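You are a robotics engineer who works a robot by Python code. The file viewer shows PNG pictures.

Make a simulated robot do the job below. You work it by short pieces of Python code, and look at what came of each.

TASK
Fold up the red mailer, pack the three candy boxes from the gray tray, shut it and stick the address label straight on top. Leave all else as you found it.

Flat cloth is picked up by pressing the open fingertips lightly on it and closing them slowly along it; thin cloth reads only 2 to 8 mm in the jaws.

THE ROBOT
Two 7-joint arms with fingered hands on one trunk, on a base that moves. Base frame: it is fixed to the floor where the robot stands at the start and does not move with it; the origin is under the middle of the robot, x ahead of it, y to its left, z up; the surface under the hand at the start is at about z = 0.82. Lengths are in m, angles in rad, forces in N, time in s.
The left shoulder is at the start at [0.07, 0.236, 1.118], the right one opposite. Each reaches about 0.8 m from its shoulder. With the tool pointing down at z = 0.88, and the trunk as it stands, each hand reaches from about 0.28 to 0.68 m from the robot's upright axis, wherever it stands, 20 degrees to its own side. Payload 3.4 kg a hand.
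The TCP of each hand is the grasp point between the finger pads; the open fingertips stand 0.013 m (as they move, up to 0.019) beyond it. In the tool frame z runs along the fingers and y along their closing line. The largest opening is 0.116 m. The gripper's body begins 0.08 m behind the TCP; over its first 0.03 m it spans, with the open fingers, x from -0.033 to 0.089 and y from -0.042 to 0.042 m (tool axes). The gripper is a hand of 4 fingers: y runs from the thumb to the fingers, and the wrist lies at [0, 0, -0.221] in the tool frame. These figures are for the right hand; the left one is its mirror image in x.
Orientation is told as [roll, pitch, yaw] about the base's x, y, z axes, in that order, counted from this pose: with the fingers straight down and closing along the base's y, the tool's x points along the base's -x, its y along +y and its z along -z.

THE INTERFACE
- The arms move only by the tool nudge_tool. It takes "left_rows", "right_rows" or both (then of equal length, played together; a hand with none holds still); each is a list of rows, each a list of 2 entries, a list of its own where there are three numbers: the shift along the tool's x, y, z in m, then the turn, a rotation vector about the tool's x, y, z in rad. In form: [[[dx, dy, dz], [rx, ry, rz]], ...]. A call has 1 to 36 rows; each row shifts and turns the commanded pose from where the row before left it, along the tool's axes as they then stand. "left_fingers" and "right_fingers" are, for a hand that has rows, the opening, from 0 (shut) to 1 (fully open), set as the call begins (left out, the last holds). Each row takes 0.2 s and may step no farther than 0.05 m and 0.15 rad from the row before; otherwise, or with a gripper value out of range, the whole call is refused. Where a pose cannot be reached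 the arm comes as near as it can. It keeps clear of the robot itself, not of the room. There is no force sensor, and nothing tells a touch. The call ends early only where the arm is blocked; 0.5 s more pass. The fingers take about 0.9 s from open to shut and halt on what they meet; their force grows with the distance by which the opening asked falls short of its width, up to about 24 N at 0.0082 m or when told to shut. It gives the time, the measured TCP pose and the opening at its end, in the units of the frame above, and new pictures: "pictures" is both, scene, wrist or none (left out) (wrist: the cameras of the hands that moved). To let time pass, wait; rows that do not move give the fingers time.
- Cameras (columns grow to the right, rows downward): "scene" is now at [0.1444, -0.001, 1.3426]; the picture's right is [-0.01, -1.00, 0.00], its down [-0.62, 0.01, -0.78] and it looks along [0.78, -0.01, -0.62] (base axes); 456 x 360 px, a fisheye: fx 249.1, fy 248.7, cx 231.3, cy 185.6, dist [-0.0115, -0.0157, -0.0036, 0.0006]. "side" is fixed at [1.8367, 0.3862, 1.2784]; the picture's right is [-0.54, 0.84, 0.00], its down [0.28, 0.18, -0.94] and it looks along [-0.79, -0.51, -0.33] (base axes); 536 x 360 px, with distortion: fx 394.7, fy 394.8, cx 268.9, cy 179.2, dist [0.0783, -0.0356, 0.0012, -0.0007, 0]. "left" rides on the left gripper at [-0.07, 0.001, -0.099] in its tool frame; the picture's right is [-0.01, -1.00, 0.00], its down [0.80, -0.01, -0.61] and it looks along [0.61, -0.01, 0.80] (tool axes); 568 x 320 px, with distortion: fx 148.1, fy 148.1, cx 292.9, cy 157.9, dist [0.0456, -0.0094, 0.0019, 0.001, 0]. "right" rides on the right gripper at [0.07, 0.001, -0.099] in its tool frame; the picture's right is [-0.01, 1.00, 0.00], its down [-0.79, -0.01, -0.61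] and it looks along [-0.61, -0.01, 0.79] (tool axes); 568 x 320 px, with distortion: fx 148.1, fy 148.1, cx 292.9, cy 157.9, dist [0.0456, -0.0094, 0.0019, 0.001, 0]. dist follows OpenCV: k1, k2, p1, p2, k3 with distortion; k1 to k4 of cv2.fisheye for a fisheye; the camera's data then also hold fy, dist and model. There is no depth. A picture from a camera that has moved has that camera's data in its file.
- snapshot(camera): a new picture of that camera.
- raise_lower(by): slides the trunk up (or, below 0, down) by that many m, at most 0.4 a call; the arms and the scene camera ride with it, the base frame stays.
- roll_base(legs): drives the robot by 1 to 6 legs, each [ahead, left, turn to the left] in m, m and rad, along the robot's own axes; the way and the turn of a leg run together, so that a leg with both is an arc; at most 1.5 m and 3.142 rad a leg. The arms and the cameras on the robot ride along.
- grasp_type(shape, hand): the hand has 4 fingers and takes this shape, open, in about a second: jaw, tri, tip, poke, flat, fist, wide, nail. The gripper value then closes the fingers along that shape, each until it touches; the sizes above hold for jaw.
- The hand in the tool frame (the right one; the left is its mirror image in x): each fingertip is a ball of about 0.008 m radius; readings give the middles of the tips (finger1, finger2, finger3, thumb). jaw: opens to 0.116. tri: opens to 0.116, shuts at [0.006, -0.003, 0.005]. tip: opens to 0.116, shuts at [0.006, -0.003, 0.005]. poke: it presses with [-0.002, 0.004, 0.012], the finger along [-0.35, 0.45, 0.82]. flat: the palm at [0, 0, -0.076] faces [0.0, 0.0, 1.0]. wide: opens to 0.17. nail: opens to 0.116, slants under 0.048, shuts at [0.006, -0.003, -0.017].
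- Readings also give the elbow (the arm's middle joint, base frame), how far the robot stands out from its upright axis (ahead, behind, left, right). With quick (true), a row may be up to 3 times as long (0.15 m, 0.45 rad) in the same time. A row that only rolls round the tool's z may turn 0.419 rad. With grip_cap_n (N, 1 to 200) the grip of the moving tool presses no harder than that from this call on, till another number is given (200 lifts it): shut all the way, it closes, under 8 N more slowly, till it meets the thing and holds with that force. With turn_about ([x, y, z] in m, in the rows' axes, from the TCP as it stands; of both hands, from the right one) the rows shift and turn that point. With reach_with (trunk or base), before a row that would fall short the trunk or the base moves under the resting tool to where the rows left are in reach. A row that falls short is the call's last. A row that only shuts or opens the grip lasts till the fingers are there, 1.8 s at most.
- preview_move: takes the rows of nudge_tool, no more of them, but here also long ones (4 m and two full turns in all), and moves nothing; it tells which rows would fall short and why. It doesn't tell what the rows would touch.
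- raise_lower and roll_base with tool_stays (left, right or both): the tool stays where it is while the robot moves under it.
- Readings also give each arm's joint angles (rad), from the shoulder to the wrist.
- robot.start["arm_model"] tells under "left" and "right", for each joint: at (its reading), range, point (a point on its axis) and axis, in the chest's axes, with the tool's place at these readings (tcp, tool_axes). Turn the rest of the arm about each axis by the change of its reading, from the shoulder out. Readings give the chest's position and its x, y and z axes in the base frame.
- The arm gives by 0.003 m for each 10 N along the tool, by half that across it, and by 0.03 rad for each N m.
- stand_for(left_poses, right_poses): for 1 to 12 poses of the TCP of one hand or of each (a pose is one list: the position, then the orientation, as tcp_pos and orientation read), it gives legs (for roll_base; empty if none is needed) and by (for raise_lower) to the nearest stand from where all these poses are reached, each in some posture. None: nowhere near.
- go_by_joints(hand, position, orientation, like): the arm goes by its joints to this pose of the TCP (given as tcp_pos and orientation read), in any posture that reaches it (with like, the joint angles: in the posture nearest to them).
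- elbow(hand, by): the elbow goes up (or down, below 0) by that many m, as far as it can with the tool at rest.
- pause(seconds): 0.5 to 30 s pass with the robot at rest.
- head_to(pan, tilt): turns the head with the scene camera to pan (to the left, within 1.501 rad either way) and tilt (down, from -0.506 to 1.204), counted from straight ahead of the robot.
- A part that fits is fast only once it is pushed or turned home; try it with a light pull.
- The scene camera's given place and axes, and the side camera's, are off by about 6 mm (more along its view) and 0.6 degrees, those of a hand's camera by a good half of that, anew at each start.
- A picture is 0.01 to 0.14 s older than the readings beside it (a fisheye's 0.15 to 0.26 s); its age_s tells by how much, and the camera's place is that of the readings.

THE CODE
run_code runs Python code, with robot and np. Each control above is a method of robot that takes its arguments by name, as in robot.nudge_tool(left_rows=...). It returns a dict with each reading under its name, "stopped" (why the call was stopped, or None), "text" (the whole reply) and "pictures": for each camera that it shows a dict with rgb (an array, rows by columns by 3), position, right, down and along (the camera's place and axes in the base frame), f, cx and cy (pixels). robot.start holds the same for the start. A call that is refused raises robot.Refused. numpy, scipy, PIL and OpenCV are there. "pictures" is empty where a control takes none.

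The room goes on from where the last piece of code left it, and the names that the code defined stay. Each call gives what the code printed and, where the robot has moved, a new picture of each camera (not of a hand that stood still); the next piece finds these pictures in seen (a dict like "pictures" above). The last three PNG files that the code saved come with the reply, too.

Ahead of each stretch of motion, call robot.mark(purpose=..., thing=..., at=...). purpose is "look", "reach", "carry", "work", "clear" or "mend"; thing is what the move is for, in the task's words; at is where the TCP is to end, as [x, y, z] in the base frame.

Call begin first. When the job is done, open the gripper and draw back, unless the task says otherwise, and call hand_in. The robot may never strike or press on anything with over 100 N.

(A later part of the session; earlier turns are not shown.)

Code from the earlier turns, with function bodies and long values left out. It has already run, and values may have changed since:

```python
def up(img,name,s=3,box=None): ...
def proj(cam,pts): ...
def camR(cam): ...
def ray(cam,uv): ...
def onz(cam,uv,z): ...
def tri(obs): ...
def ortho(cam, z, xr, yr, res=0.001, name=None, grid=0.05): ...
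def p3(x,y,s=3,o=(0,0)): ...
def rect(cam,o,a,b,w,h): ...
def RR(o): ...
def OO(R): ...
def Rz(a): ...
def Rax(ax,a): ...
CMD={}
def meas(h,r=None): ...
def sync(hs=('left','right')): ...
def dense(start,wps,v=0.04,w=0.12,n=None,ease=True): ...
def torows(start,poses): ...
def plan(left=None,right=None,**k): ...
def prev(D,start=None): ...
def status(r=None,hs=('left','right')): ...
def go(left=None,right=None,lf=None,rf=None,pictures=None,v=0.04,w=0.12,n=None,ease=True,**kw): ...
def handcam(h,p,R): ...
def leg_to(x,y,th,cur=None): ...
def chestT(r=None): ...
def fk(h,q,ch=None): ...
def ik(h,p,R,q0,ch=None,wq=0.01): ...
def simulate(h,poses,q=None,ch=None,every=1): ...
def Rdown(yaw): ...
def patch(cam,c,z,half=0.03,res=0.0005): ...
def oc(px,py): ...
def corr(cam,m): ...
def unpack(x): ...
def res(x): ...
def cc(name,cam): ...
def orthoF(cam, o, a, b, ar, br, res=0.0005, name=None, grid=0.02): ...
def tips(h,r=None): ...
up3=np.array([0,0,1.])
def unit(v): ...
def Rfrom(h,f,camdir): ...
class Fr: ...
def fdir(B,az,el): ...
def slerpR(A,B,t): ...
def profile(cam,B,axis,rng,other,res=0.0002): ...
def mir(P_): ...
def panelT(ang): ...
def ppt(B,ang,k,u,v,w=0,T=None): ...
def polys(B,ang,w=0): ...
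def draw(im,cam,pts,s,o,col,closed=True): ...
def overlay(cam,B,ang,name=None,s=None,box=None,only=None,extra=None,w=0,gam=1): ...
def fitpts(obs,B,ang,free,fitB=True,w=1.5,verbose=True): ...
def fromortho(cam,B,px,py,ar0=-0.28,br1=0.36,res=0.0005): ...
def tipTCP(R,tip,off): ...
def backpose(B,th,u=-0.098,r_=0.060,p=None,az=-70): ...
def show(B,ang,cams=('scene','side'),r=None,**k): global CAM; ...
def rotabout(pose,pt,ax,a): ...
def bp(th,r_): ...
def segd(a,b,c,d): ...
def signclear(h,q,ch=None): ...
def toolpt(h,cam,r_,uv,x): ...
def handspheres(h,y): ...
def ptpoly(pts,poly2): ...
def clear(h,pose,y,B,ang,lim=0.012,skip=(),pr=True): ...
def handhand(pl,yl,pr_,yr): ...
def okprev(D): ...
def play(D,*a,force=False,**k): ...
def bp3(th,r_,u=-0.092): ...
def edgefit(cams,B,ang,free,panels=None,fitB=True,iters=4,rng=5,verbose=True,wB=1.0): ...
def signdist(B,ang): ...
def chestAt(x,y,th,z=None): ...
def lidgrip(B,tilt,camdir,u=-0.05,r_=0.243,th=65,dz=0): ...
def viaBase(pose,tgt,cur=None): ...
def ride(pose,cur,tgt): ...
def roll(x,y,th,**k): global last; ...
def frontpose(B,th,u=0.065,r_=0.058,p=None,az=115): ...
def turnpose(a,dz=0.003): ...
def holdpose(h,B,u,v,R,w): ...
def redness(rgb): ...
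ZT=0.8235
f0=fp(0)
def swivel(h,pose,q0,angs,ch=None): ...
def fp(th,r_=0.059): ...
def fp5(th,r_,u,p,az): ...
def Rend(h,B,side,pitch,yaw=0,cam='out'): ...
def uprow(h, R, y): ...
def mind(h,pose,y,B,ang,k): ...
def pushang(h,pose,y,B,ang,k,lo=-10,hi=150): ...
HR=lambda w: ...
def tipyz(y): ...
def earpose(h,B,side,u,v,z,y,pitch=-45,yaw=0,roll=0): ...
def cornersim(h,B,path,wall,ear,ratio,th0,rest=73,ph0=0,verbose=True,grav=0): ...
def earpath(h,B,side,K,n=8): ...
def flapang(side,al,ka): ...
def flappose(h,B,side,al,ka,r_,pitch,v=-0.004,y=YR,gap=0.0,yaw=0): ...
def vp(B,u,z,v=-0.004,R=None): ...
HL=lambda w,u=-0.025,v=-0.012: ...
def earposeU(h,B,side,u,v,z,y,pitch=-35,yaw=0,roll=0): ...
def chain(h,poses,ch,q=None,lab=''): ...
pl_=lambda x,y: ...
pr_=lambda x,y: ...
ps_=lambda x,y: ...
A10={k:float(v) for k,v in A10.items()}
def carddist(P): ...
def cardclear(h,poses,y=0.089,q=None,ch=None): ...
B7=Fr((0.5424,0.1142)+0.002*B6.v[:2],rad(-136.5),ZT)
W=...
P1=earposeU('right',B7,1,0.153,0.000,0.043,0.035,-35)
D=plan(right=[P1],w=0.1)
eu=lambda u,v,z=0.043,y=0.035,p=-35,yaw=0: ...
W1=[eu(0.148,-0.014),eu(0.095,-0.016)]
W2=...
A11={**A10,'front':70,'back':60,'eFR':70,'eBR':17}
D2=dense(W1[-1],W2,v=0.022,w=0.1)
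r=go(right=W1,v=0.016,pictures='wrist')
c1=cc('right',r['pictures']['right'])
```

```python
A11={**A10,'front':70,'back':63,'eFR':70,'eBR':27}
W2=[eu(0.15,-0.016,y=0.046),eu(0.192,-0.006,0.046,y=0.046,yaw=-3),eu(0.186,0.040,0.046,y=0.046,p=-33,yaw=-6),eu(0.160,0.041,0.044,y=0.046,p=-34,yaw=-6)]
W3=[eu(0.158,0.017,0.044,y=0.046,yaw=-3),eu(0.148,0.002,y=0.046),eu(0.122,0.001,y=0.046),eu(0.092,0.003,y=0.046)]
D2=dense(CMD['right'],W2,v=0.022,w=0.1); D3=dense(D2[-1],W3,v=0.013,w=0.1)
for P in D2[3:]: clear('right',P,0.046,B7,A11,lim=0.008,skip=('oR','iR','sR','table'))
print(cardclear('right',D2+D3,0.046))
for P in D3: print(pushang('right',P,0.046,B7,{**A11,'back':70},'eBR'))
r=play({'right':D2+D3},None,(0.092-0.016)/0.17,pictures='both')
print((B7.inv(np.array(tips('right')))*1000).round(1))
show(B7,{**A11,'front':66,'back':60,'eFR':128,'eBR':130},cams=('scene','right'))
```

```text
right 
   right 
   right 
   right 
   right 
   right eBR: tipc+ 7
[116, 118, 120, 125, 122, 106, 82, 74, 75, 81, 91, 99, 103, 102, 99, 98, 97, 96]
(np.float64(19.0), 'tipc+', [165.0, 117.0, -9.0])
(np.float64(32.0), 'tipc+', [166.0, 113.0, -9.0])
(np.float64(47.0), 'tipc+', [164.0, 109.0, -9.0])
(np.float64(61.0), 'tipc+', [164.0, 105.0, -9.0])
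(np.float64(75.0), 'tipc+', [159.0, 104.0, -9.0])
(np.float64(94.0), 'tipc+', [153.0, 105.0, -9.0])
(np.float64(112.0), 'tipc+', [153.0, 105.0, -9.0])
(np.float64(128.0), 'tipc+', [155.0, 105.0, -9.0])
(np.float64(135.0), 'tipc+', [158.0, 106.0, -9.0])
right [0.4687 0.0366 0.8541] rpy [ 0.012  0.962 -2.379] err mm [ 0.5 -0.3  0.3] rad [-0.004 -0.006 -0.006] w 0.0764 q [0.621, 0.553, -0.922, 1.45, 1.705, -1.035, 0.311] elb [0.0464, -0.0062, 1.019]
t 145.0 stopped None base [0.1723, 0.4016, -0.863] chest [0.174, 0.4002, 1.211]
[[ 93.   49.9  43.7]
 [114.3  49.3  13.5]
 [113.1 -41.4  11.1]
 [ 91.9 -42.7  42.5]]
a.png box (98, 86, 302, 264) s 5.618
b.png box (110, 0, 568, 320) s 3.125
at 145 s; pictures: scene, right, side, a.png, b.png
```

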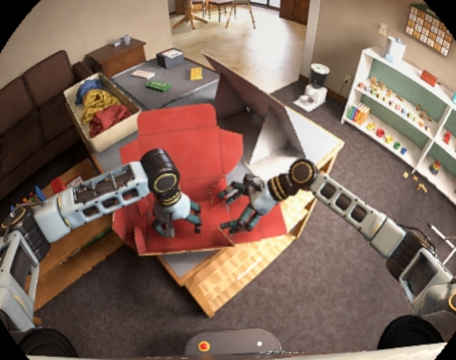

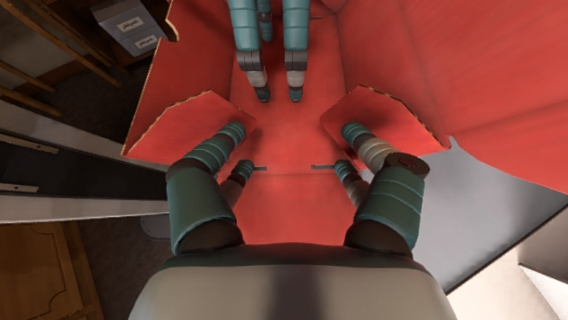

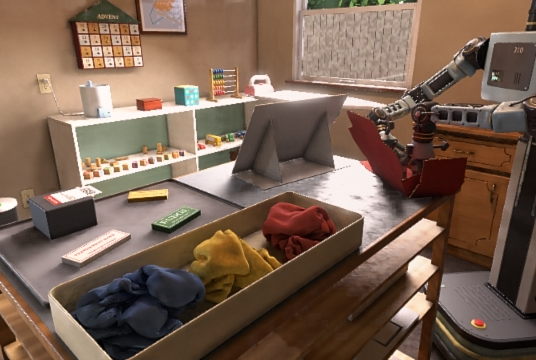

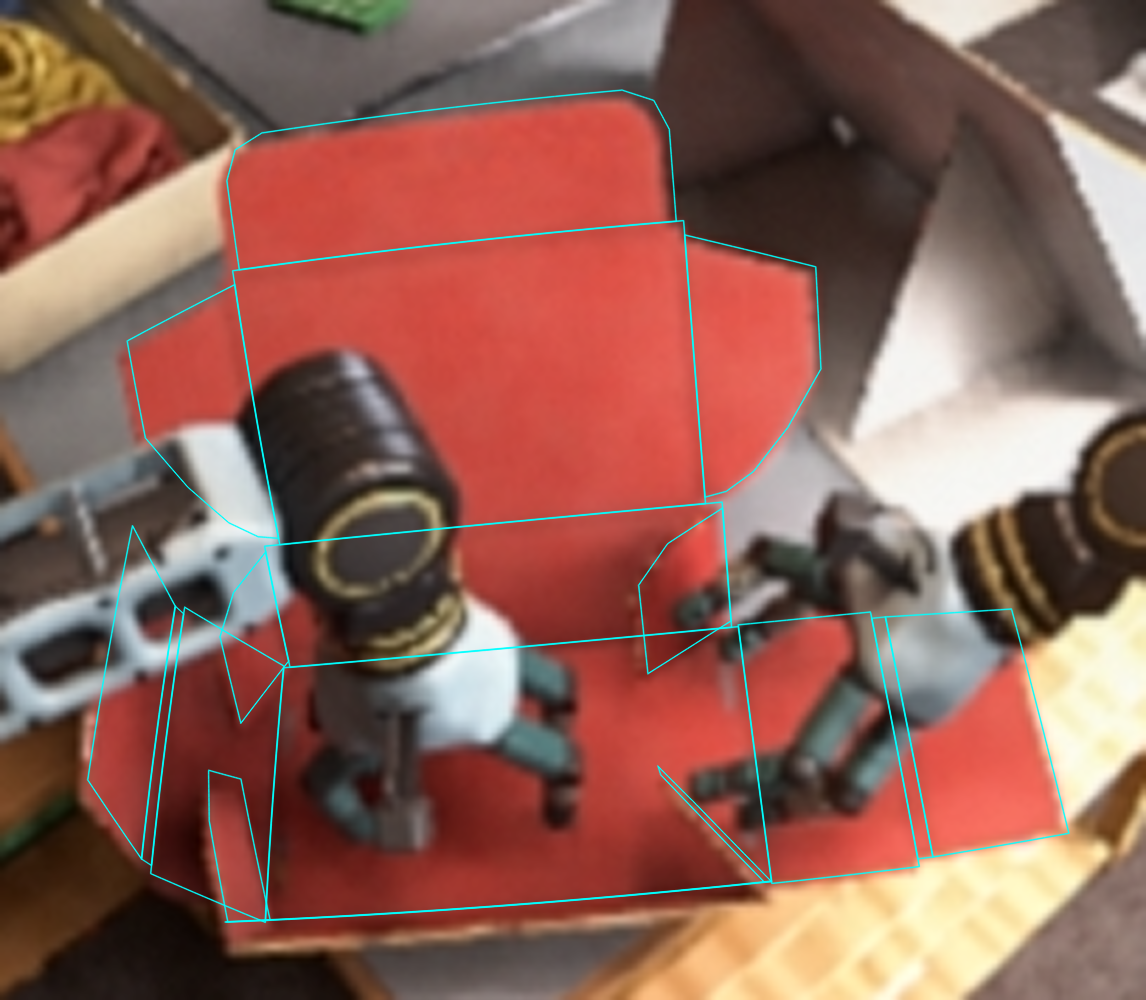

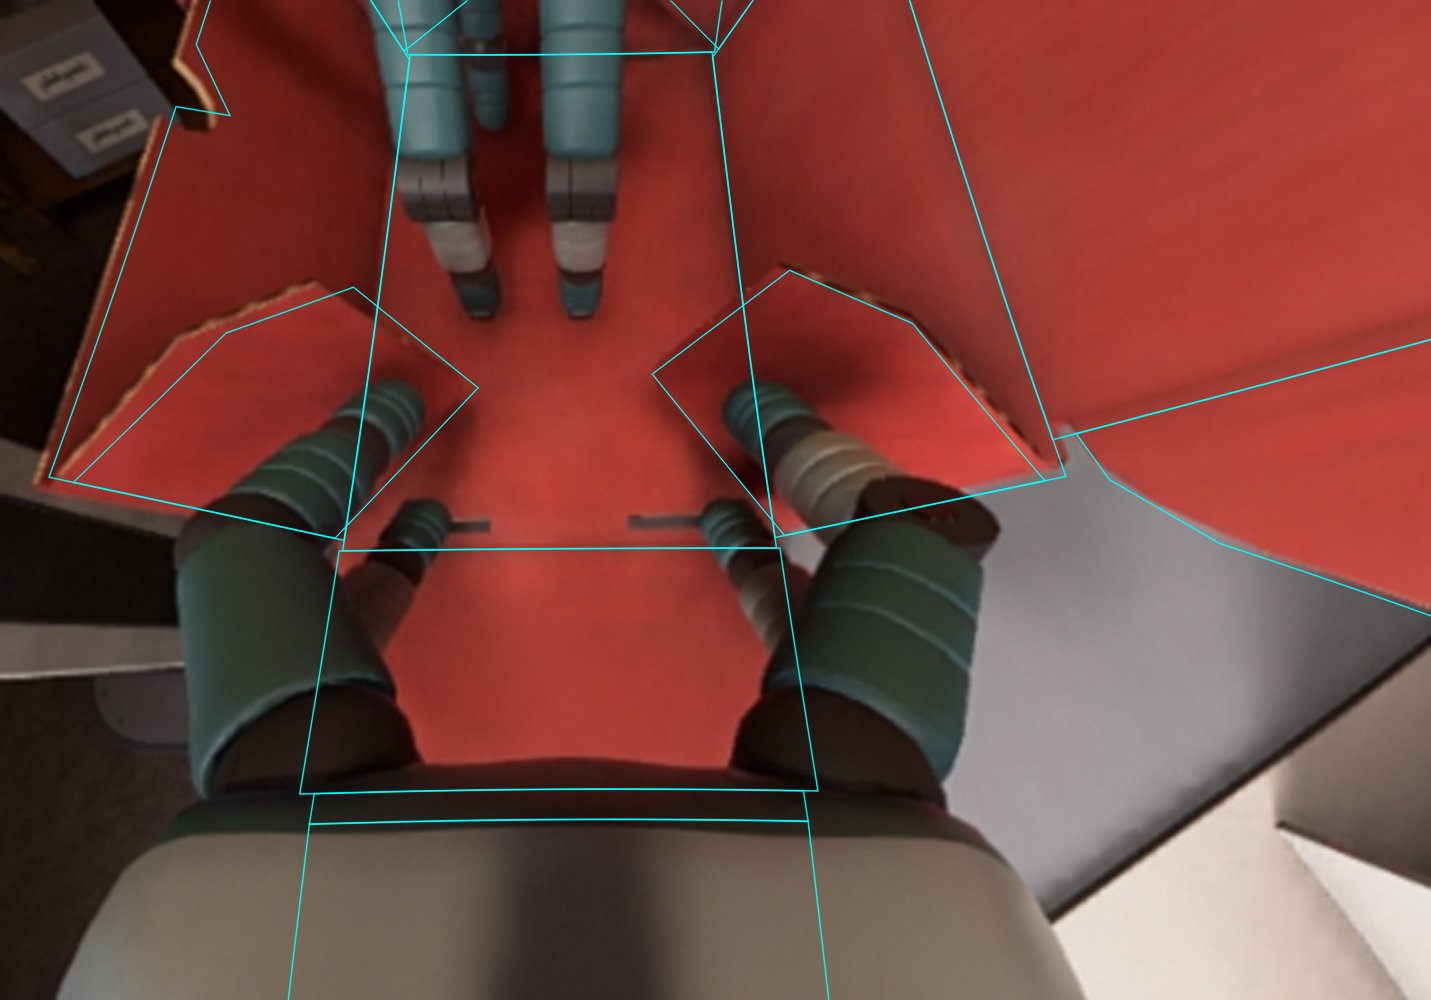

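```python
B8=Fr(B7.c[:2]-0.0025*B7.u[:2],B7.a,ZT)
A12={**A10,'front':64,'back':60,'eFR':73,'eBR':71}
def wallang(P,y,B,wall,A):
    ear='eFR' if wall=='front' else 'eBR'
    for a in np.arange(A[wall],112,1.0):
        AA={**A,wall:a}; d,nm,loc=mind('right',P,y,B,AA,wall)
        if d>=0: break
    d2,nm2,loc2=mind('right',P,y,B,AA,ear)
    return int(a),nm,(np.abs(loc[:2])*1000-[0,71.4]).round(0).tolist(),'ear',round(d2*1000,1),nm2
eu=lambda u,v,z=0.036,y=0.093,p=-42,yaw=0: earposeU('right',B8,1,u,v,z,y,p,yaw)
E=[(0.150,0.022,0.042,6),(0.122,0.023,0.036,8),(0.121,0.005,0.036,8),(0.120,-0.009,0.036,7),(0.112,-0.009,0.036,1),(0.110,-0.002,0.037,0),(0.104,0,0.038,0)]
for e in E:
    P=eu(e[0],e[1],e[2],yaw=e[3]); wf=wallang(P,0.093,B8,'front',A12); wb=wallang(P,0.093,B8,'back',A12); print(e,'\n    F',wf,'\n    B',wb)
    clear('right',P,0.093,B8,{**A12,'front':wf[0],'back':wb[0]},lim=0.008,skip=('front','back','eFR','eBR'))
print(cardclear('right',[eu(e[0],e[1],e[2],yaw=e[3]) for e in E],0.093))
```

```text
(0.15, 0.022, 0.042, 6) 
    F (64, 'tipc-', [160.0, 39.0], 'ear', np.float64(26.9), 'tipc-') 
    B (60, 'tipc+', [140.0, 59.0], 'ear', np.float64(19.7), 'tipc+')
   right oR: tipb- 6 | sR: tipb- 6
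(0.122, 0.023, 0.036, 8) 
    F (64, 'tipc-', [135.0, 33.0], 'ear', np.float64(3.6), 'tipc-') 
    B (60, 'distc+', [125.0, 62.0], 'ear', np.float64(0.2), 'distc+')
   right lid: distc+ 8 | dR: distc+ 4 | oR: tipb- -0, distb- 4 | table: tipb+ 3, distb+ 7
(0.121, 0.005, 0.036, 8) 
    F (64, 'tipc-', [134.0, 41.0], 'ear', np.float64(7.4), 'tipc-') 
    B (78, 'distc+', [124.0, 53.0], 'ear', np.float64(0.1), 'distc+')
   right oR: tipb- 5, distb- 6 | table: tipb+ 3, distb+ 7
(0.12, -0.009, 0.036, 7) 
    F (64, 'tipc-', [131.0, 47.0], 'ear', np.float64(9.4), 'tipc-') 
    B (94, 'distc+', [119.0, 46.0], 'ear', np.float64(0.1), 'distc+')
   right dR: distc+ 8, proxc+ 8 | oR: tipb+ 7, distb+ 8 | table: tipb+ 3, distb+ 7
(0.112, -0.009, 0.036, 1) 
    F (71, 'distc-', [123.0, 51.0], 'ear', np.float64(0.4), 'distc-') 
    B (94, 'distc+', [120.0, 46.0], 'ear', np.float64(0.2), 'distc+')
   right dR: distc+ 8 | oR: tipb+ 6, distb+ 6 | table: tipb+ 3, distb+ 7
(0.11, -0.002, 0.037, 0) 
    F (82, 'distc-', [124.0, 53.0], 'ear', np.float64(0.3), 'distc-') 
    B (86, 'distc+', [124.0, 52.0], 'ear', np.float64(0.1), 'distc+')
   right table: tipb+ 4, distb+ 8
(0.104, 0, 0.038, 0) 
    F (90, 'distc-', [123.0, 57.0], 'ear', np.float64(0.4), 'distc-') 
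    B (90, 'distc+', [123.0, 57.0], 'ear', np.float64(0.4), 'distc+')
   right dR: proxc+ 2, distc+ 2 | table: tipb+ 5
[57, 54, 71, 87, 100, 95, 97]
at 145 s; pictures: none, as the robot has not moved
```

```python
eu=lambda u,v,z=0.036,y=0.093,p=-35,yaw=0,ro=0: earposeU('right',B8,1,u,v,z,y,p,yaw,ro)
def tp(P,y,B=None): return [((B or B8).inv(P[0]+P[1]@np.array([x,s*y,tipyz(y)]))*1000).round(0).tolist() for x in (0.019,-0.019) for s in (1,-1)]
E=[(0.152,0.020,0.048,6,0),(0.124,0.026,0.043,9,0),(0.122,0.006,0.040,8,-2),(0.121,-0.005,0.034,6,-6),(0.111,-0.005,0.034,0,-6),(0.108,-0.002,0.039,0,-2),(0.105,0,0.042,0,0)]
WC=[]
for e in E:
    P=eu(e[0],e[1],e[2],yaw=e[3],ro=e[4]); WC.append(P); wf=wallang(P,0.093,B8,'front',A12); wb=wallang(P,0.093,B8,'back',A12); print(e,tp(P,0.093),'\n    F',wf,'\n    B',wb)
    clear('right',P,0.093,B8,{**A12,'front':wf[0],'back':wb[0]},lim=0.008,skip=('front','back','eFR','eBR'))
print(cardclear('right',WC,0.093))
```

```text
(0.152, 0.02, 0.048, 6, 0) [[142.0, 112.0, 48.0], [162.0, -72.0, 48.0], [164.0, 115.0, 17.0], [183.0, -70.0, 17.0]] 
    F (64, 'tipc-', [162.0, 45.0], 'ear', np.float64(28.5), 'tipc-') 
    B (60, 'tipc+', [142.0, 63.0], 'ear', np.float64(19.3), 'tipc+')
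   right 
(0.124, 0.026, 0.043, 9, 0) [[109.0, 118.0, 43.0], [139.0, -66.0, 43.0], [131.0, 121.0, 12.0], [160.0, -62.0, 12.0]] 
    F (64, 'tipc-', [139.0, 38.0], 'ear', np.float64(5.3), 'tipc-') 
    B (60, 'distc+', [121.0, 66.0], 'ear', np.float64(1.2), 'distc+')
   right lid: distc+ 7 | dR: distc+ 0 | oR: tipb- 4, distb- 7 | table: tipb+ 7
(0.122, 0.006, 0.04, 8, -2) [[107.0, 98.0, 43.0], [137.0, -86.0, 37.0], [129.0, 102.0, 12.0], [158.0, -81.0, 6.0]] 
    F (64, 'tipc-', [137.0, 41.0], 'ear', np.float64(9.6), 'tipc-') 
    B (78, 'distc+', [119.0, 55.0], 'ear', np.float64(0.4), 'distc+')
   right dR: distc+ 7 | oR: tipb- 2, distb- 3 | table: tipb+ 6
(0.121, -0.005, 0.034, 6, -6) [[106.0, 86.0, 42.0], [136.0, -96.0, 26.0], [127.0, 93.0, 11.0], [157.0, -90.0, -5.0]] 
    F (64, 'tipc-', [136.0, 36.0], 'ear', np.float64(13.6), 'tipc-') 
    B (91, 'distc+', [123.0, 54.0], 'ear', np.float64(0.3), 'distc+')
   right oR: distb- 0 | sR: distb- 7 | table: tipb+ 6
(0.111, -0.005, 0.034, 0, -6) [[105.0, 87.0, 42.0], [117.0, -97.0, 26.0], [127.0, 91.0, 11.0], [138.0, -94.0, -5.0]] 
    F (66, 'distc-', [122.0, 38.0], 'ear', np.float64(0.2), 'distc-') 
    B (93, 'distc+', [122.0, 53.0], 'ear', np.float64(0.4), 'distc+')
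   right dR: distc+ 7 | oR: distb- 4 | table: tipb+ 6
(0.108, -0.002, 0.039, 0, -2) [[106.0, 91.0, 42.0], [110.0, -95.0, 36.0], [128.0, 92.0, 11.0], [132.0, -94.0, 5.0]] 
    F (81, 'distc-', [120.0, 48.0], 'ear', np.float64(0.5), 'distc-') 
    B (89, 'distc+', [122.0, 54.0], 'ear', np.float64(0.4), 'distc+')
   right dR: distc+ 7 | table: tipb+ 6
(0.105, 0, 0.042, 0, 0) [[105.0, 93.0, 42.0], [105.0, -93.0, 42.0], [127.0, 93.0, 11.0], [127.0, -93.0, 11.0]] 
    F (88, 'distc-', [121.0, 55.0], 'ear', np.float64(0.6), 'distc-') 
    B (88, 'distc+', [121.0, 55.0], 'ear', np.float64(0.6), 'distc+')
   right dR: distc+ 5, proxc+ 6 | table: tipb+ 6
[61, 49, 71, 88, 99, 98, 98]
at 145 s; pictures: none, as the robot has not moved
```

```python
E=[(0.150,0.022,0.048,6,2),(0.124,0.026,0.042,9,3),(0.122,0.006,0.041,8,-1),(0.121,-0.005,0.036,6,-4.5),(0.111,-0.005,0.036,0,-4.5),(0.108,-0.002,0.040,0,-1.5),(0.105,0,0.042,0,0)]
WC=[eu(e[0],e[1],e[2],yaw=e[3],ro=e[4]) for e in E]
robot.mark(purpose='reach',thing='red mailer: hold the front and back walls upright',at=list(map(float,WC[-1][0])))
Pw=eu(0.150,0.006,0.044,y=0.046)
r=go(right=[Pw],v=0.03)
D=plan(right=WC,v=0.011,w=0.06); print(len(D['right']))
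r=play(D,None,1.0,pictures='both')
print((B8.inv(np.array(tips('right')))*1000).round(1))
show(B8,{**A12,'front':88,'back':88},cams=('scene','right','left'))
```

```text
right [ 0.4307 -0.0027  0.8537] rpy [ 0.012  0.961 -2.378] err mm [ 0.7  0.8 -1.1] rad [-0.004 -0.006 -0.005] w 0.0744 q [0.592, 0.644, -0.85, 1.433, 1.785, -1.112, 0.204] elb [0.0197, -0.0082, 1.0271]
t 146.0 stopped None base [0.1723, 0.4016, -0.863] chest [0.1742, 0.4003, 1.211]
12
right [0.4657 0.0377 0.841 ] rpy [ 0.013  0.965 -2.369] err mm [-3.1 -3.9 -1.9] rad [-0.002 -0.009  0.003] w 0.1699 q [0.602, 0.541, -0.922, 1.422, 1.709, -1.031, 0.269] elb [0.0493, 0.0011, 1.0128]
t 149.0 stopped None base [0.1723, 0.4016, -0.863] chest [0.1734, 0.3995, 1.2105]
[[111.8  95.7  41.6]
 [132.7  95.   11.2]
 [133.2 -94.3   8.4]
 [112.6 -94.1  39.8]]
a.png box (94, 104, 301, 264) s 6.25
b.png box (131, 0, 568, 320) s 3.125
c.png box (0, 28, 559, 320) s 2.683
at 149 s; pictures: scene, right, side, a.png, b.png, c.png
```

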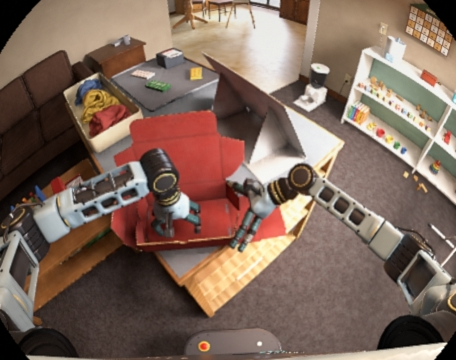

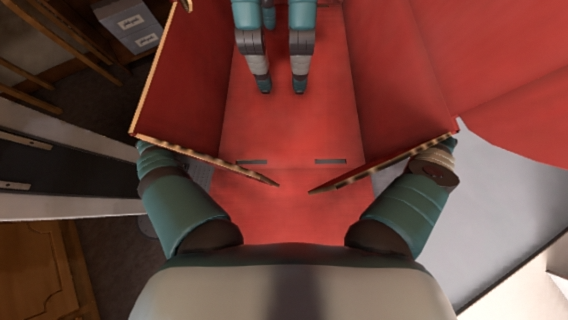

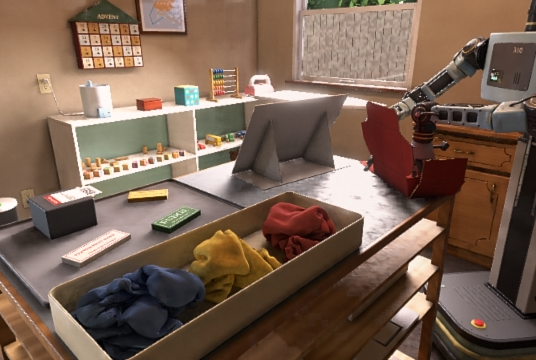

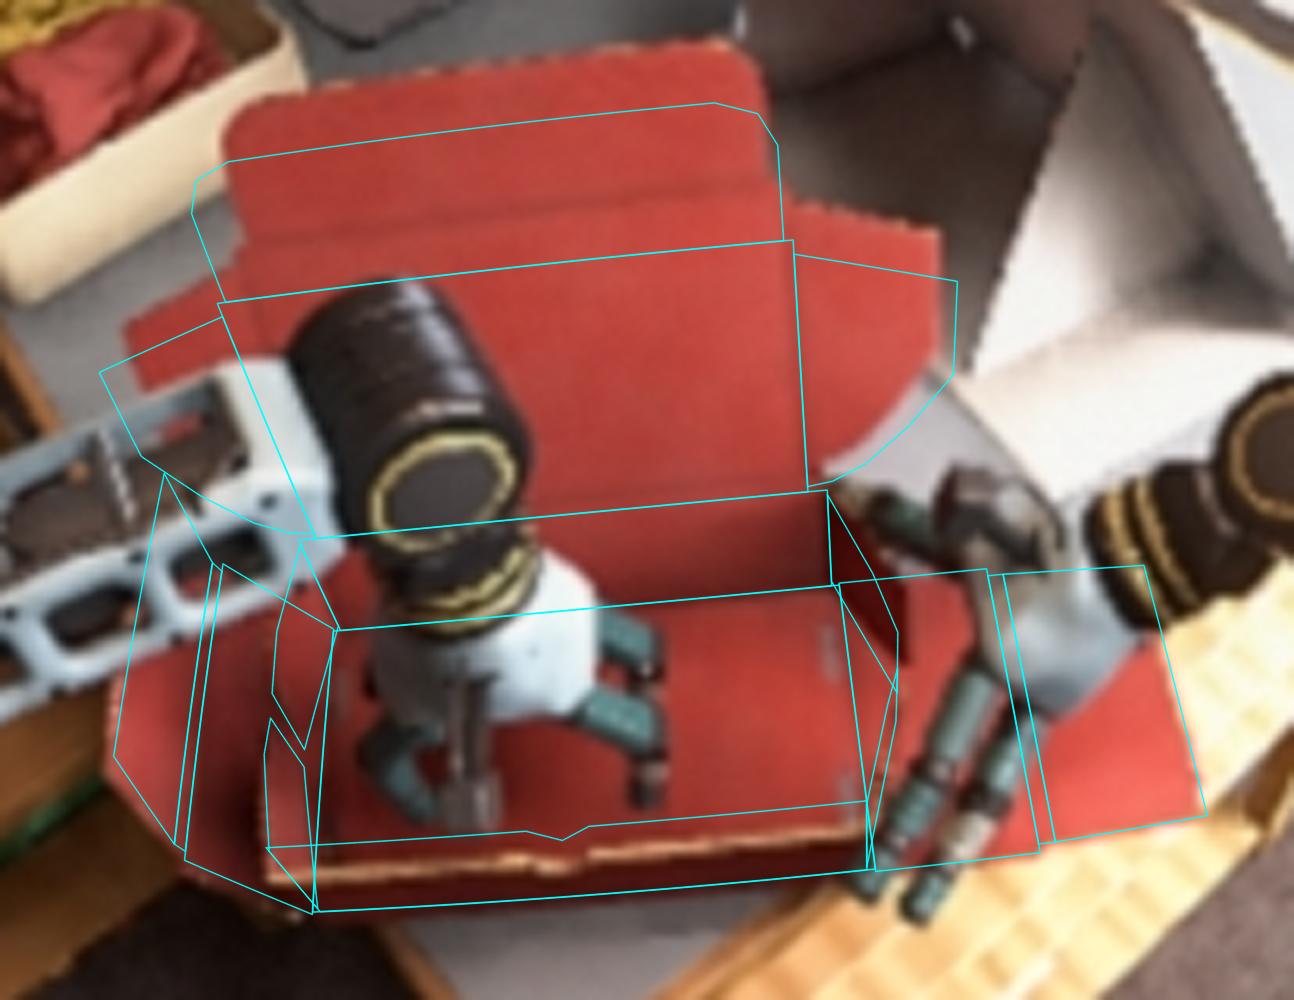

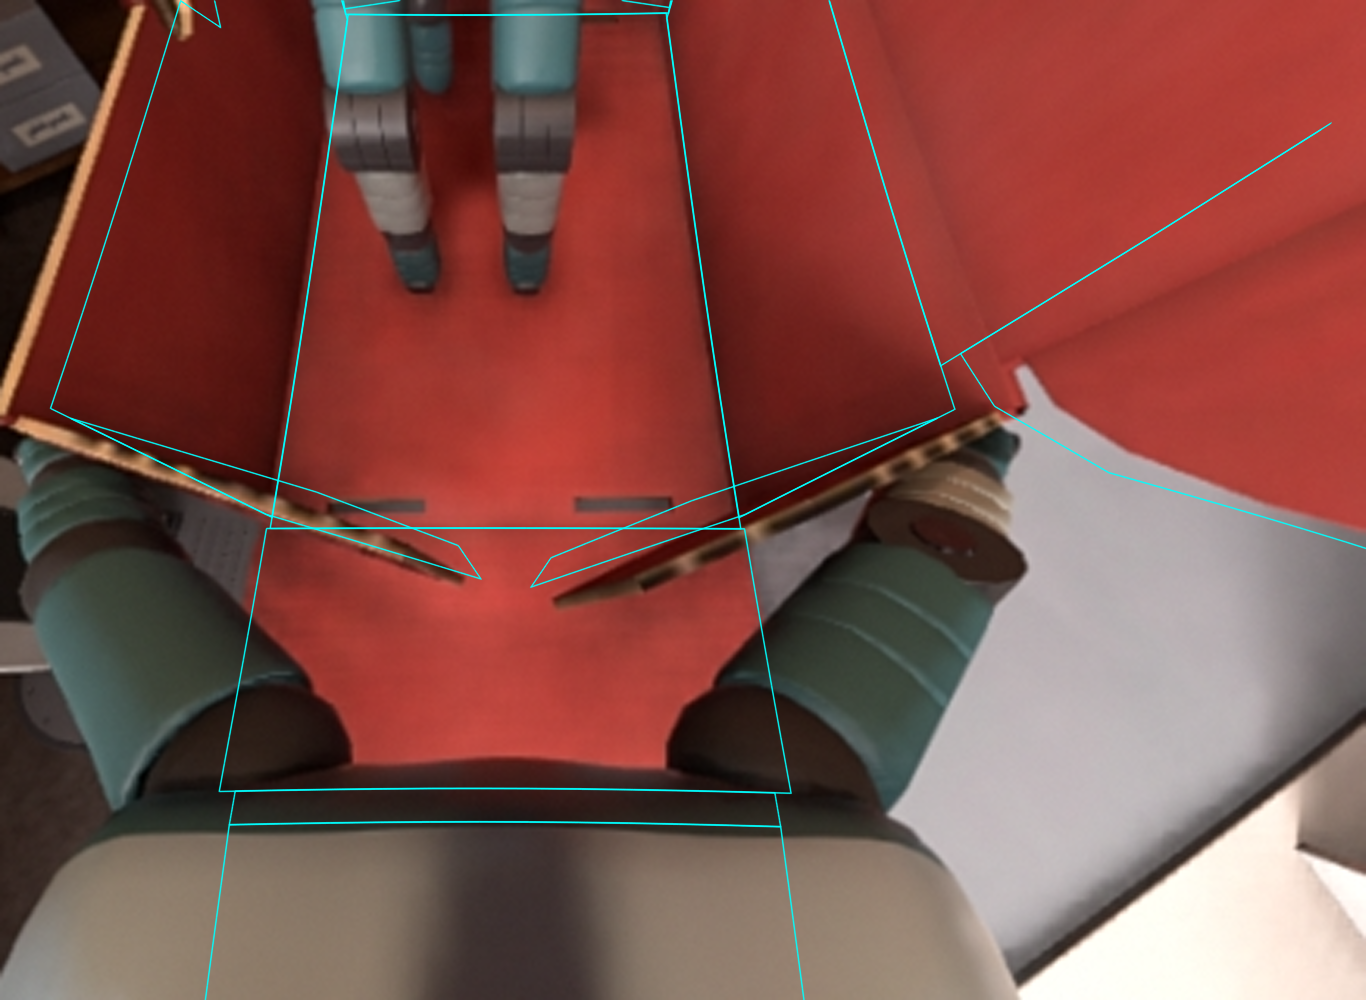

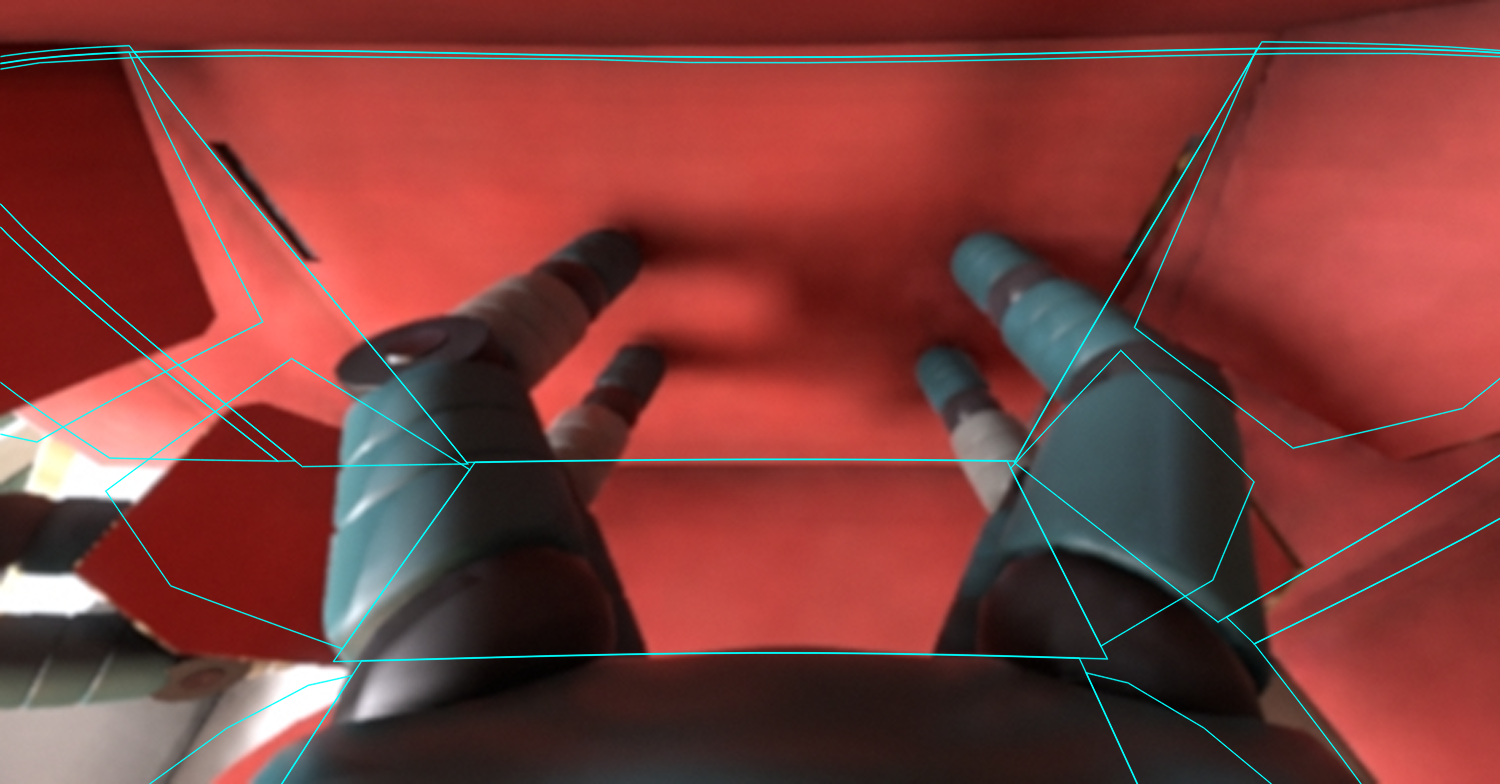

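```python
PG=eu(0.107,0.0,0.042,y=0.085)
print((B8.inv(CMD['right'][0])*1000).round(1),(B8.inv(meas('right')[0])*1000).round(1),(B8.inv(PG[0])*1000).round(1))
r=play({'right':dense(CMD['right'],[PG],n=3)+[PG]*2},None,(2*0.081-0.016)/0.17,grip_cap_n=7)
for i in range(3):
    last=robot.pause(seconds=0.7); ft=np.abs(np.array(last['right_fingertips'])[:,1]); print(last['time_s'],ft.round(4),last['right_gripper_width'])
    if i and abs(ft-f0).max()<0.0012: break
    f0=ft
status(); print((B8.inv(np.array(tips('right')))*1000).round(1))
show(B8,{**A12,'front':90,'back':90},cams=('scene','right','left'))
```

```text
[105.9  -0.   19.4] [110.8   0.7  17.5] [113.1  -0.   23.1]
right [0.4631 0.0358 0.846 ] rpy [-1.000e-03  9.640e-01 -2.387e+00] err mm [-0.5 -0.8 -0.6] rad [ 0.003 -0.003 -0.004] w 0.159 q [0.604, 0.557, -0.916, 1.442, 1.712, -1.038, 0.288] elb [0.0432, -0.0015, 1.0175]
t 150.7 stopped None base [0.1723, 0.4016, -0.863] chest [0.1736, 0.4015, 1.2112]
151.4 [0.0826 0.0759 0.0758 0.0823] 0.1451
152.2 [0.0826 0.079  0.0781 0.0814] 0.1466
153.0 [0.0826 0.0789 0.0781 0.082 ] 0.1472
left [0.5525 0.1363 0.8353] rpy [1.000e-03 7.000e-03 2.318e+00] err mm [ 0.  -3.7  5.3] rad [-0.006 -0.004 -0.003] w 0.0823 q [1.028, 0.614, -1.384, 1.71, 1.11, -1.491, -0.454] elb [0.6356, 0.432, 1.0878]
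right [0.4627 0.0359 0.8464] rpy [-1.000e-03  9.640e-01 -2.387e+00] err mm [-0.9 -0.7 -0.2] rad [ 0.003 -0.003 -0.004] w 0.1472 q [0.604, 0.559, -0.915, 1.443, 1.712, -1.038, 0.288] elb [0.0417, -0.0006, 1.0164]
t 153.0 stopped None base [0.1723, 0.4016, -0.863] chest [0.1733, 0.4017, 1.2112]
[[108.7  82.6  42.2]
 [127.8  78.8   9. ]
 [127.  -78.2   8.2]
 [107.6 -82.   40.2]]
a.png box (94, 107, 301, 264) s 6.369
b.png box (148, 0, 568, 320) s 3.125
c.png box (0, 28, 549, 320) s 2.732
at 153 s; pictures: scene, right, side, a.png, b.png, c.png
```

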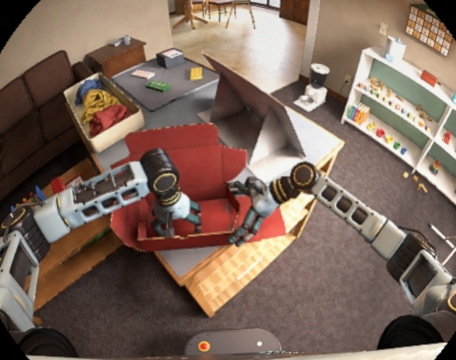

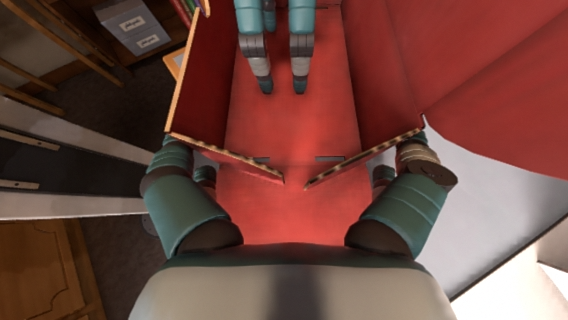

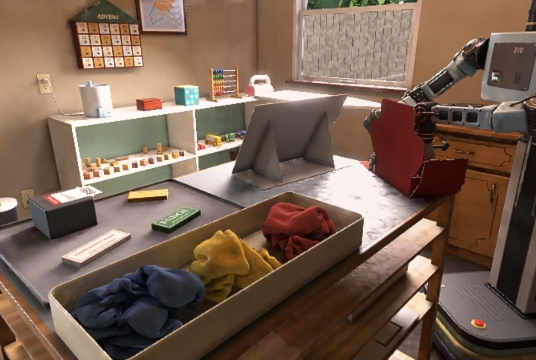

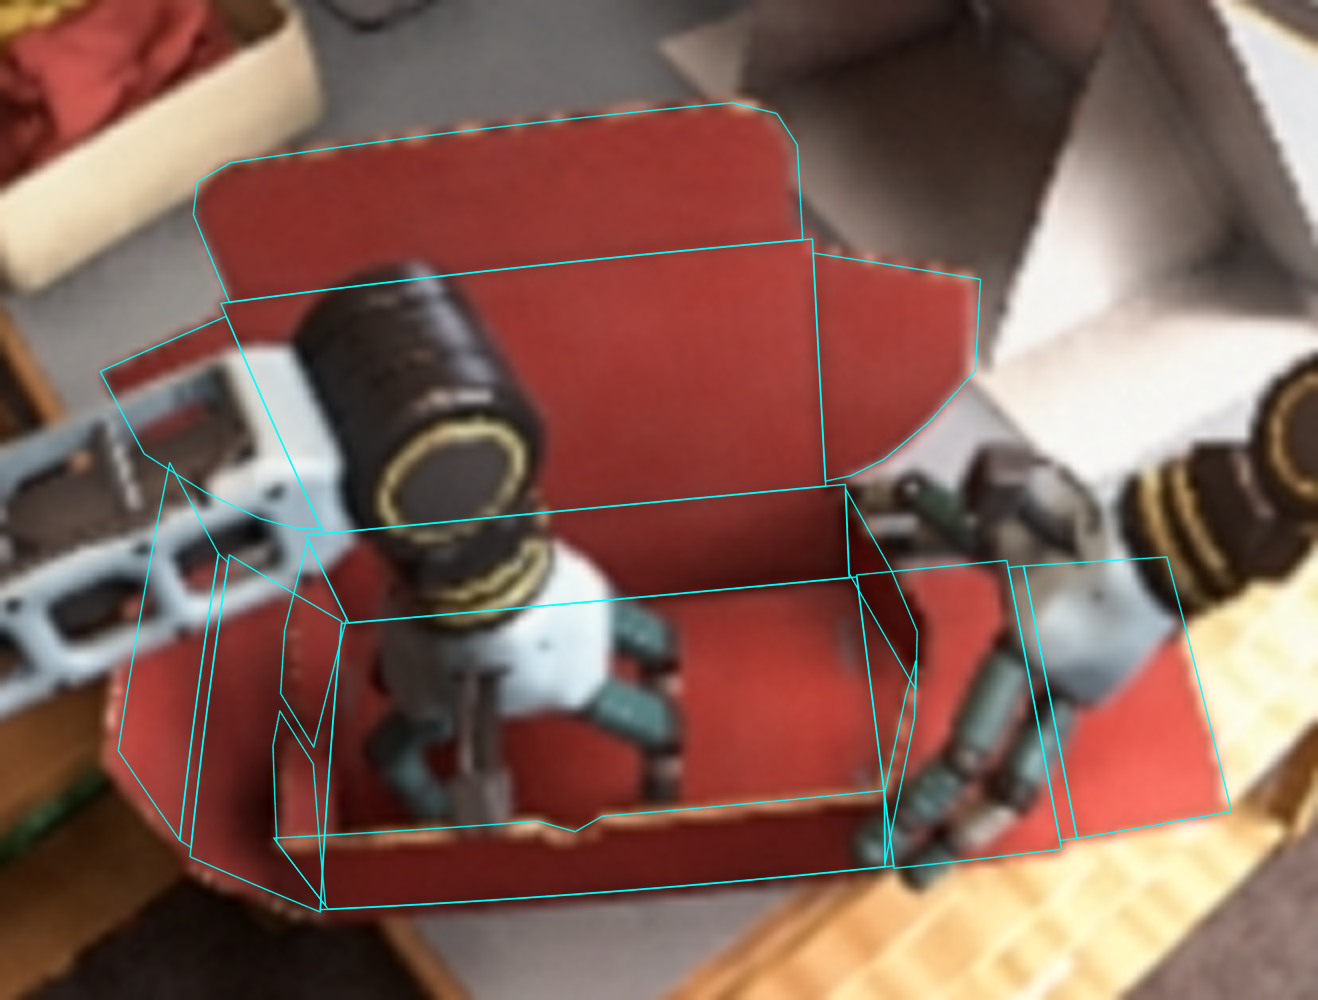

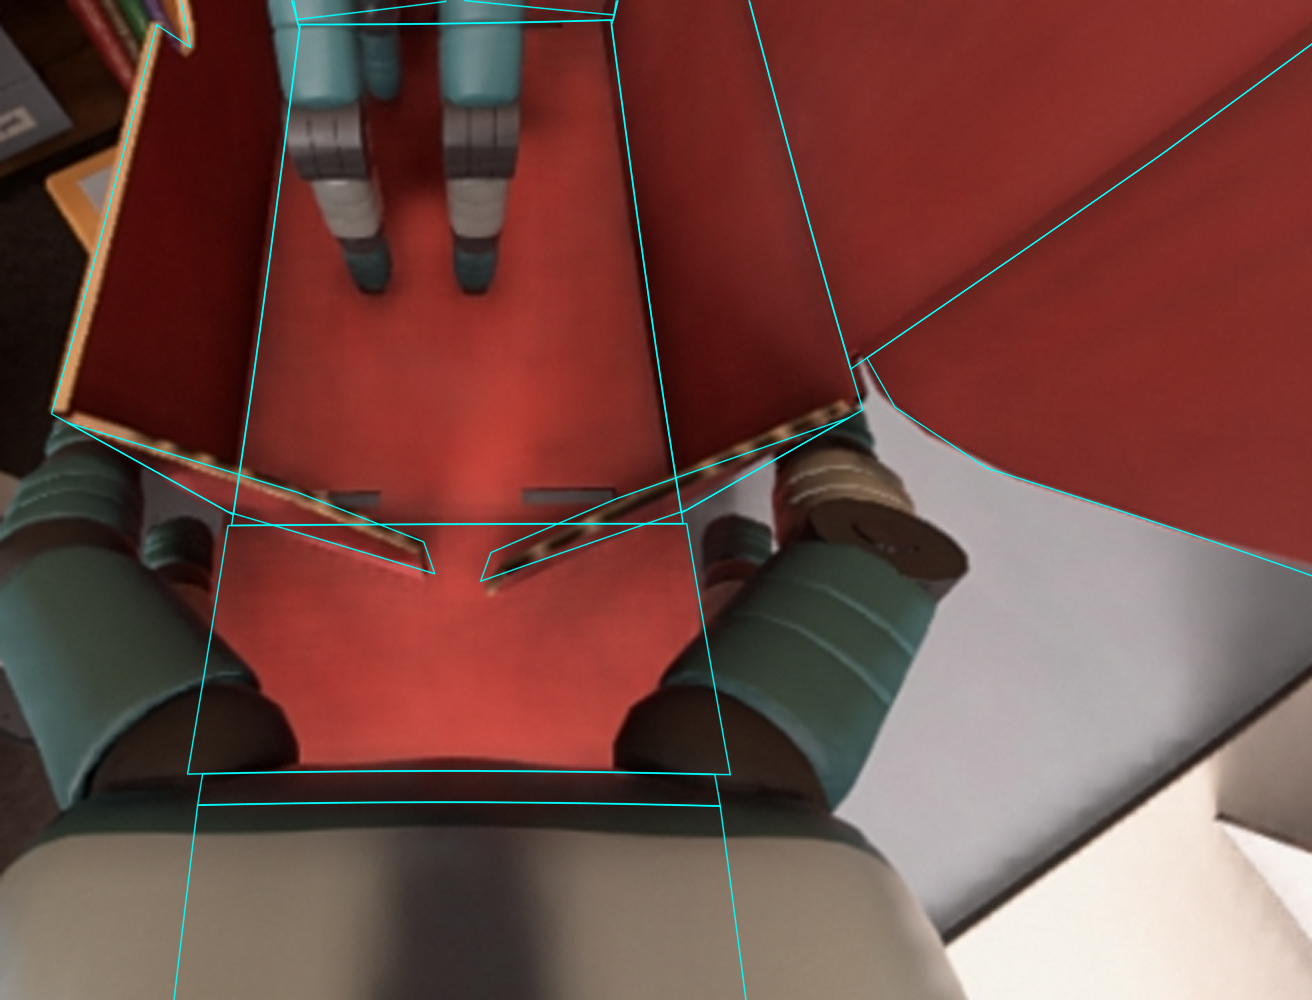

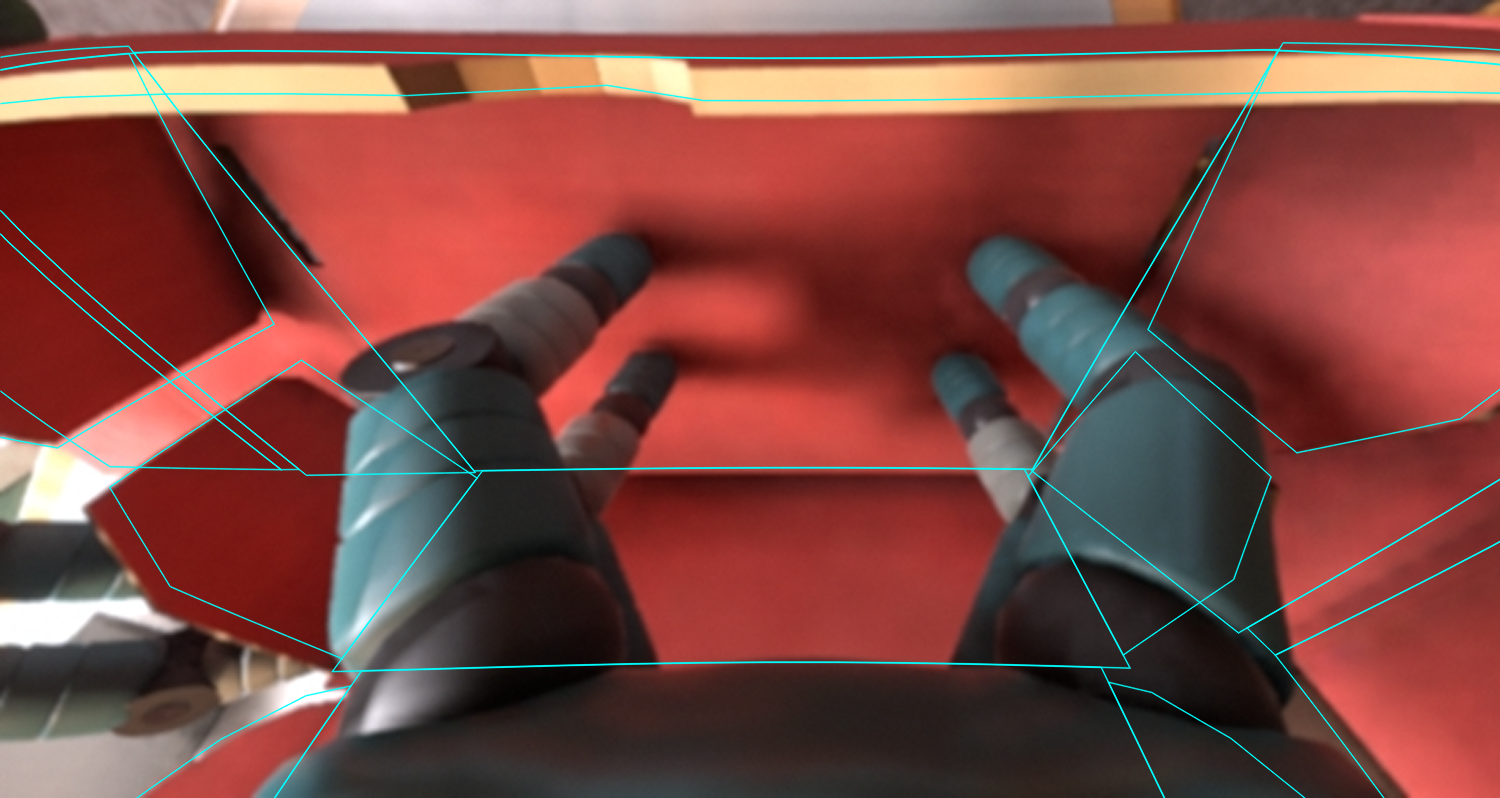

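```python
B9=Fr(B8.c[:2]-0.002*B8.u[:2],B8.a,ZT)
A13={**A12,'front':90,'back':90,'eFL':86,'eBL':86,'oL':57,'sL':15,'iL':15}
YR=0.034
FS=[(57,30,.056,-47,0.008),(64,34,.055,-52,0),(76,41,.053,-61,0),(86,50,.051,-71,0),(89,66,.049,-81,0),(89,82,.048,-88,0),(89,94,.047,-90,0)]
WF=[flappose('left',B9,-1,a,k,r_,p,gap=g,v=-0.012,y=YR) for a,k,r_,p,g in FS]
p0,R0=CMD['left']
WT=[(p0+up3*0.05,R0),(B9.p(-0.07,-0.014,0.15),slerpR(R0,WF[0][1],0.1)),(B9.p(-0.17,-0.014,0.185),slerpR(R0,WF[0][1],0.45)),(B9.p(-0.225,-0.012,0.135),slerpR(R0,WF[0][1],0.9)),WF[0]]
DT=dense(CMD['left'],WT,v=0.04,w=0.13)
for P in DT[2:]: clear('left',P,0.04,B9,A13,lim=0.02)
for f,P in zip(FS,WF):
    print(f,(B9.inv(P[0])*1000).round(0)); clear('left',P,YR,B9,{**A13,'eFL':90,'eBL':90,**flapang(-1,f[0],f[1])},lim=0.02)
print(len(DT),okprev({'left':DT}),okprev({'left':DT+dense(DT[-1],WF[1:]+[vp(B9,-0.115,0.026,v=-0.012,R=WF[-1][1])])}))
```

```text
left 
   left 
   left 
   left 
   left 
   left 
   left 
   left 
   left iL: tipb+ 16, tipc+ 16
   left iL: tipb+ 3, tipc+ 3, distb+ 5, distc+ 5
(57, 30, 0.056, -47, 0.008) [-207.  -12.   97.]
   left iL: tipc+ 8, tipb+ 8, distc+ 10, distb+ 10
(64, 34, 0.055, -52, 0) [-181.  -12.  105.]
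   left iL: tipb+ -0, tipc+ 0, distc+ 2, distb+ 2
(76, 41, 0.053, -61, 0) [-151.  -12.  110.]
   left iL: tipc+ 0, tipb+ 0, distc+ 4, distb+ 4
(86, 50, 0.051, -71, 0) [-125.  -12.  108.]
   left iL: tipb+ 0, tipc+ 0, distc+ 5, distb+ 5
(89, 66, 0.049, -81, 0) [-110.  -12.  101.]
   left iL: tipb+ -0, tipc+ 0, distb+ 5, distc+ 5
(89, 82, 0.048, -88, 0) [-104.  -12.   92.]
   left oL: tipb- 17, tipc- 17 | sL: tipb- 17, tipc- 17 | iL: tipb+ -0, tipc+ -0, distb+ 6, distc+ 6
(89, 94, 0.047, -90, 0) [-102.  -12.   83.]
   left eFL: tipc- 17 | oL: tipb- 10, tipc- 10, distc- 16, distb- 16 | sL: tipb- 10, tipc- 10, distc- 16, distb- 16 | iL: tipb+ -0, tipc+ -0, distc+ 7, distb+ 7
12 True True
at 153 s; pictures: scene, side
```

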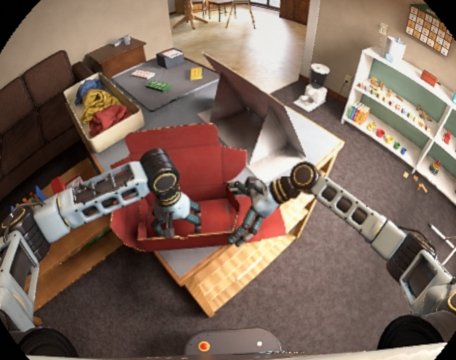

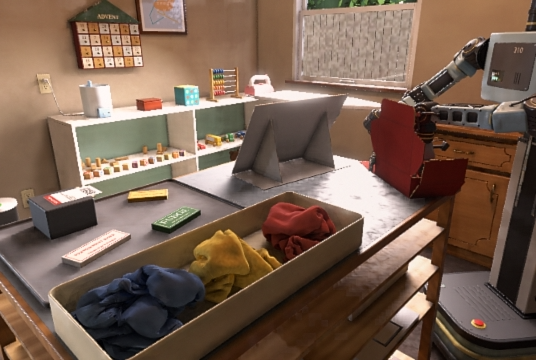

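```python
robot.mark(purpose='reach',thing='red mailer: left side flap',at=list(map(float,WF[0][0])))
r=play({'left':DT},(2*YR-0.016)/0.17,None,pictures='both')
status(); print((B9.inv(np.array(tips('left')))*1000).round(1)); print((B9.inv(np.array(tips('right')))*1000).round(1))
show(B9,A13,cams=('scene','right','left'))
```

```text
left [0.6893 0.2643 0.9189] rpy [0.748 0.008 2.324] err mm [ 0.7 -2.4 -1.9] rad [-0.004 -0.007 -0.006] w 0.0511 q [0.74, 1.356, -1.007, 1.627, 2.169, -1.185, -1.529] elb [0.6437, 0.6199, 1.1569]
t 156.0 stopped None base [0.1723, 0.4016, -0.863] chest [0.1754, 0.4014, 1.2112]
left [0.6893 0.2643 0.9189] rpy [0.748 0.008 2.324] err mm [ 0.7 -2.4 -1.9] rad [-0.004 -0.007 -0.006] w 0.0511 q [0.74, 1.356, -1.007, 1.627, 2.169, -1.185, -1.529] elb [0.6437, 0.6199, 1.1569]
right [0.4642 0.0365 0.8457] rpy [-0.004  0.958 -2.391] err mm [ 0.6 -0.1 -0.9] rad [ 0.     0.003 -0.005] w 0.1462 q [0.606, 0.557, -0.918, 1.443, 1.709, -1.037, 0.295] elb [0.0412, -0.0029, 1.0167]
t 156.0 stopped None base [0.1723, 0.4016, -0.863] chest [0.1754, 0.4014, 1.2112]
[[-178.   -29.   116.4]
 [-176.7    8.2  115.4]
 [-226.4    9.9   68.5]
 [-227.1  -28.3   68.8]]
[[108.2  82.8  41. ]
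 [129.2  80.    9.7]
 [128.3 -79.5   8.7]
 [107.7 -80.8  40.3]]
a.png box (93, 107, 301, 264) s 6.369
b.png box (144, 0, 568, 320) s 3.125
c.png box (28, 24, 311, 280) s 3.906
at 156 s; pictures: scene, left, side, a.png, b.png, c.png
```

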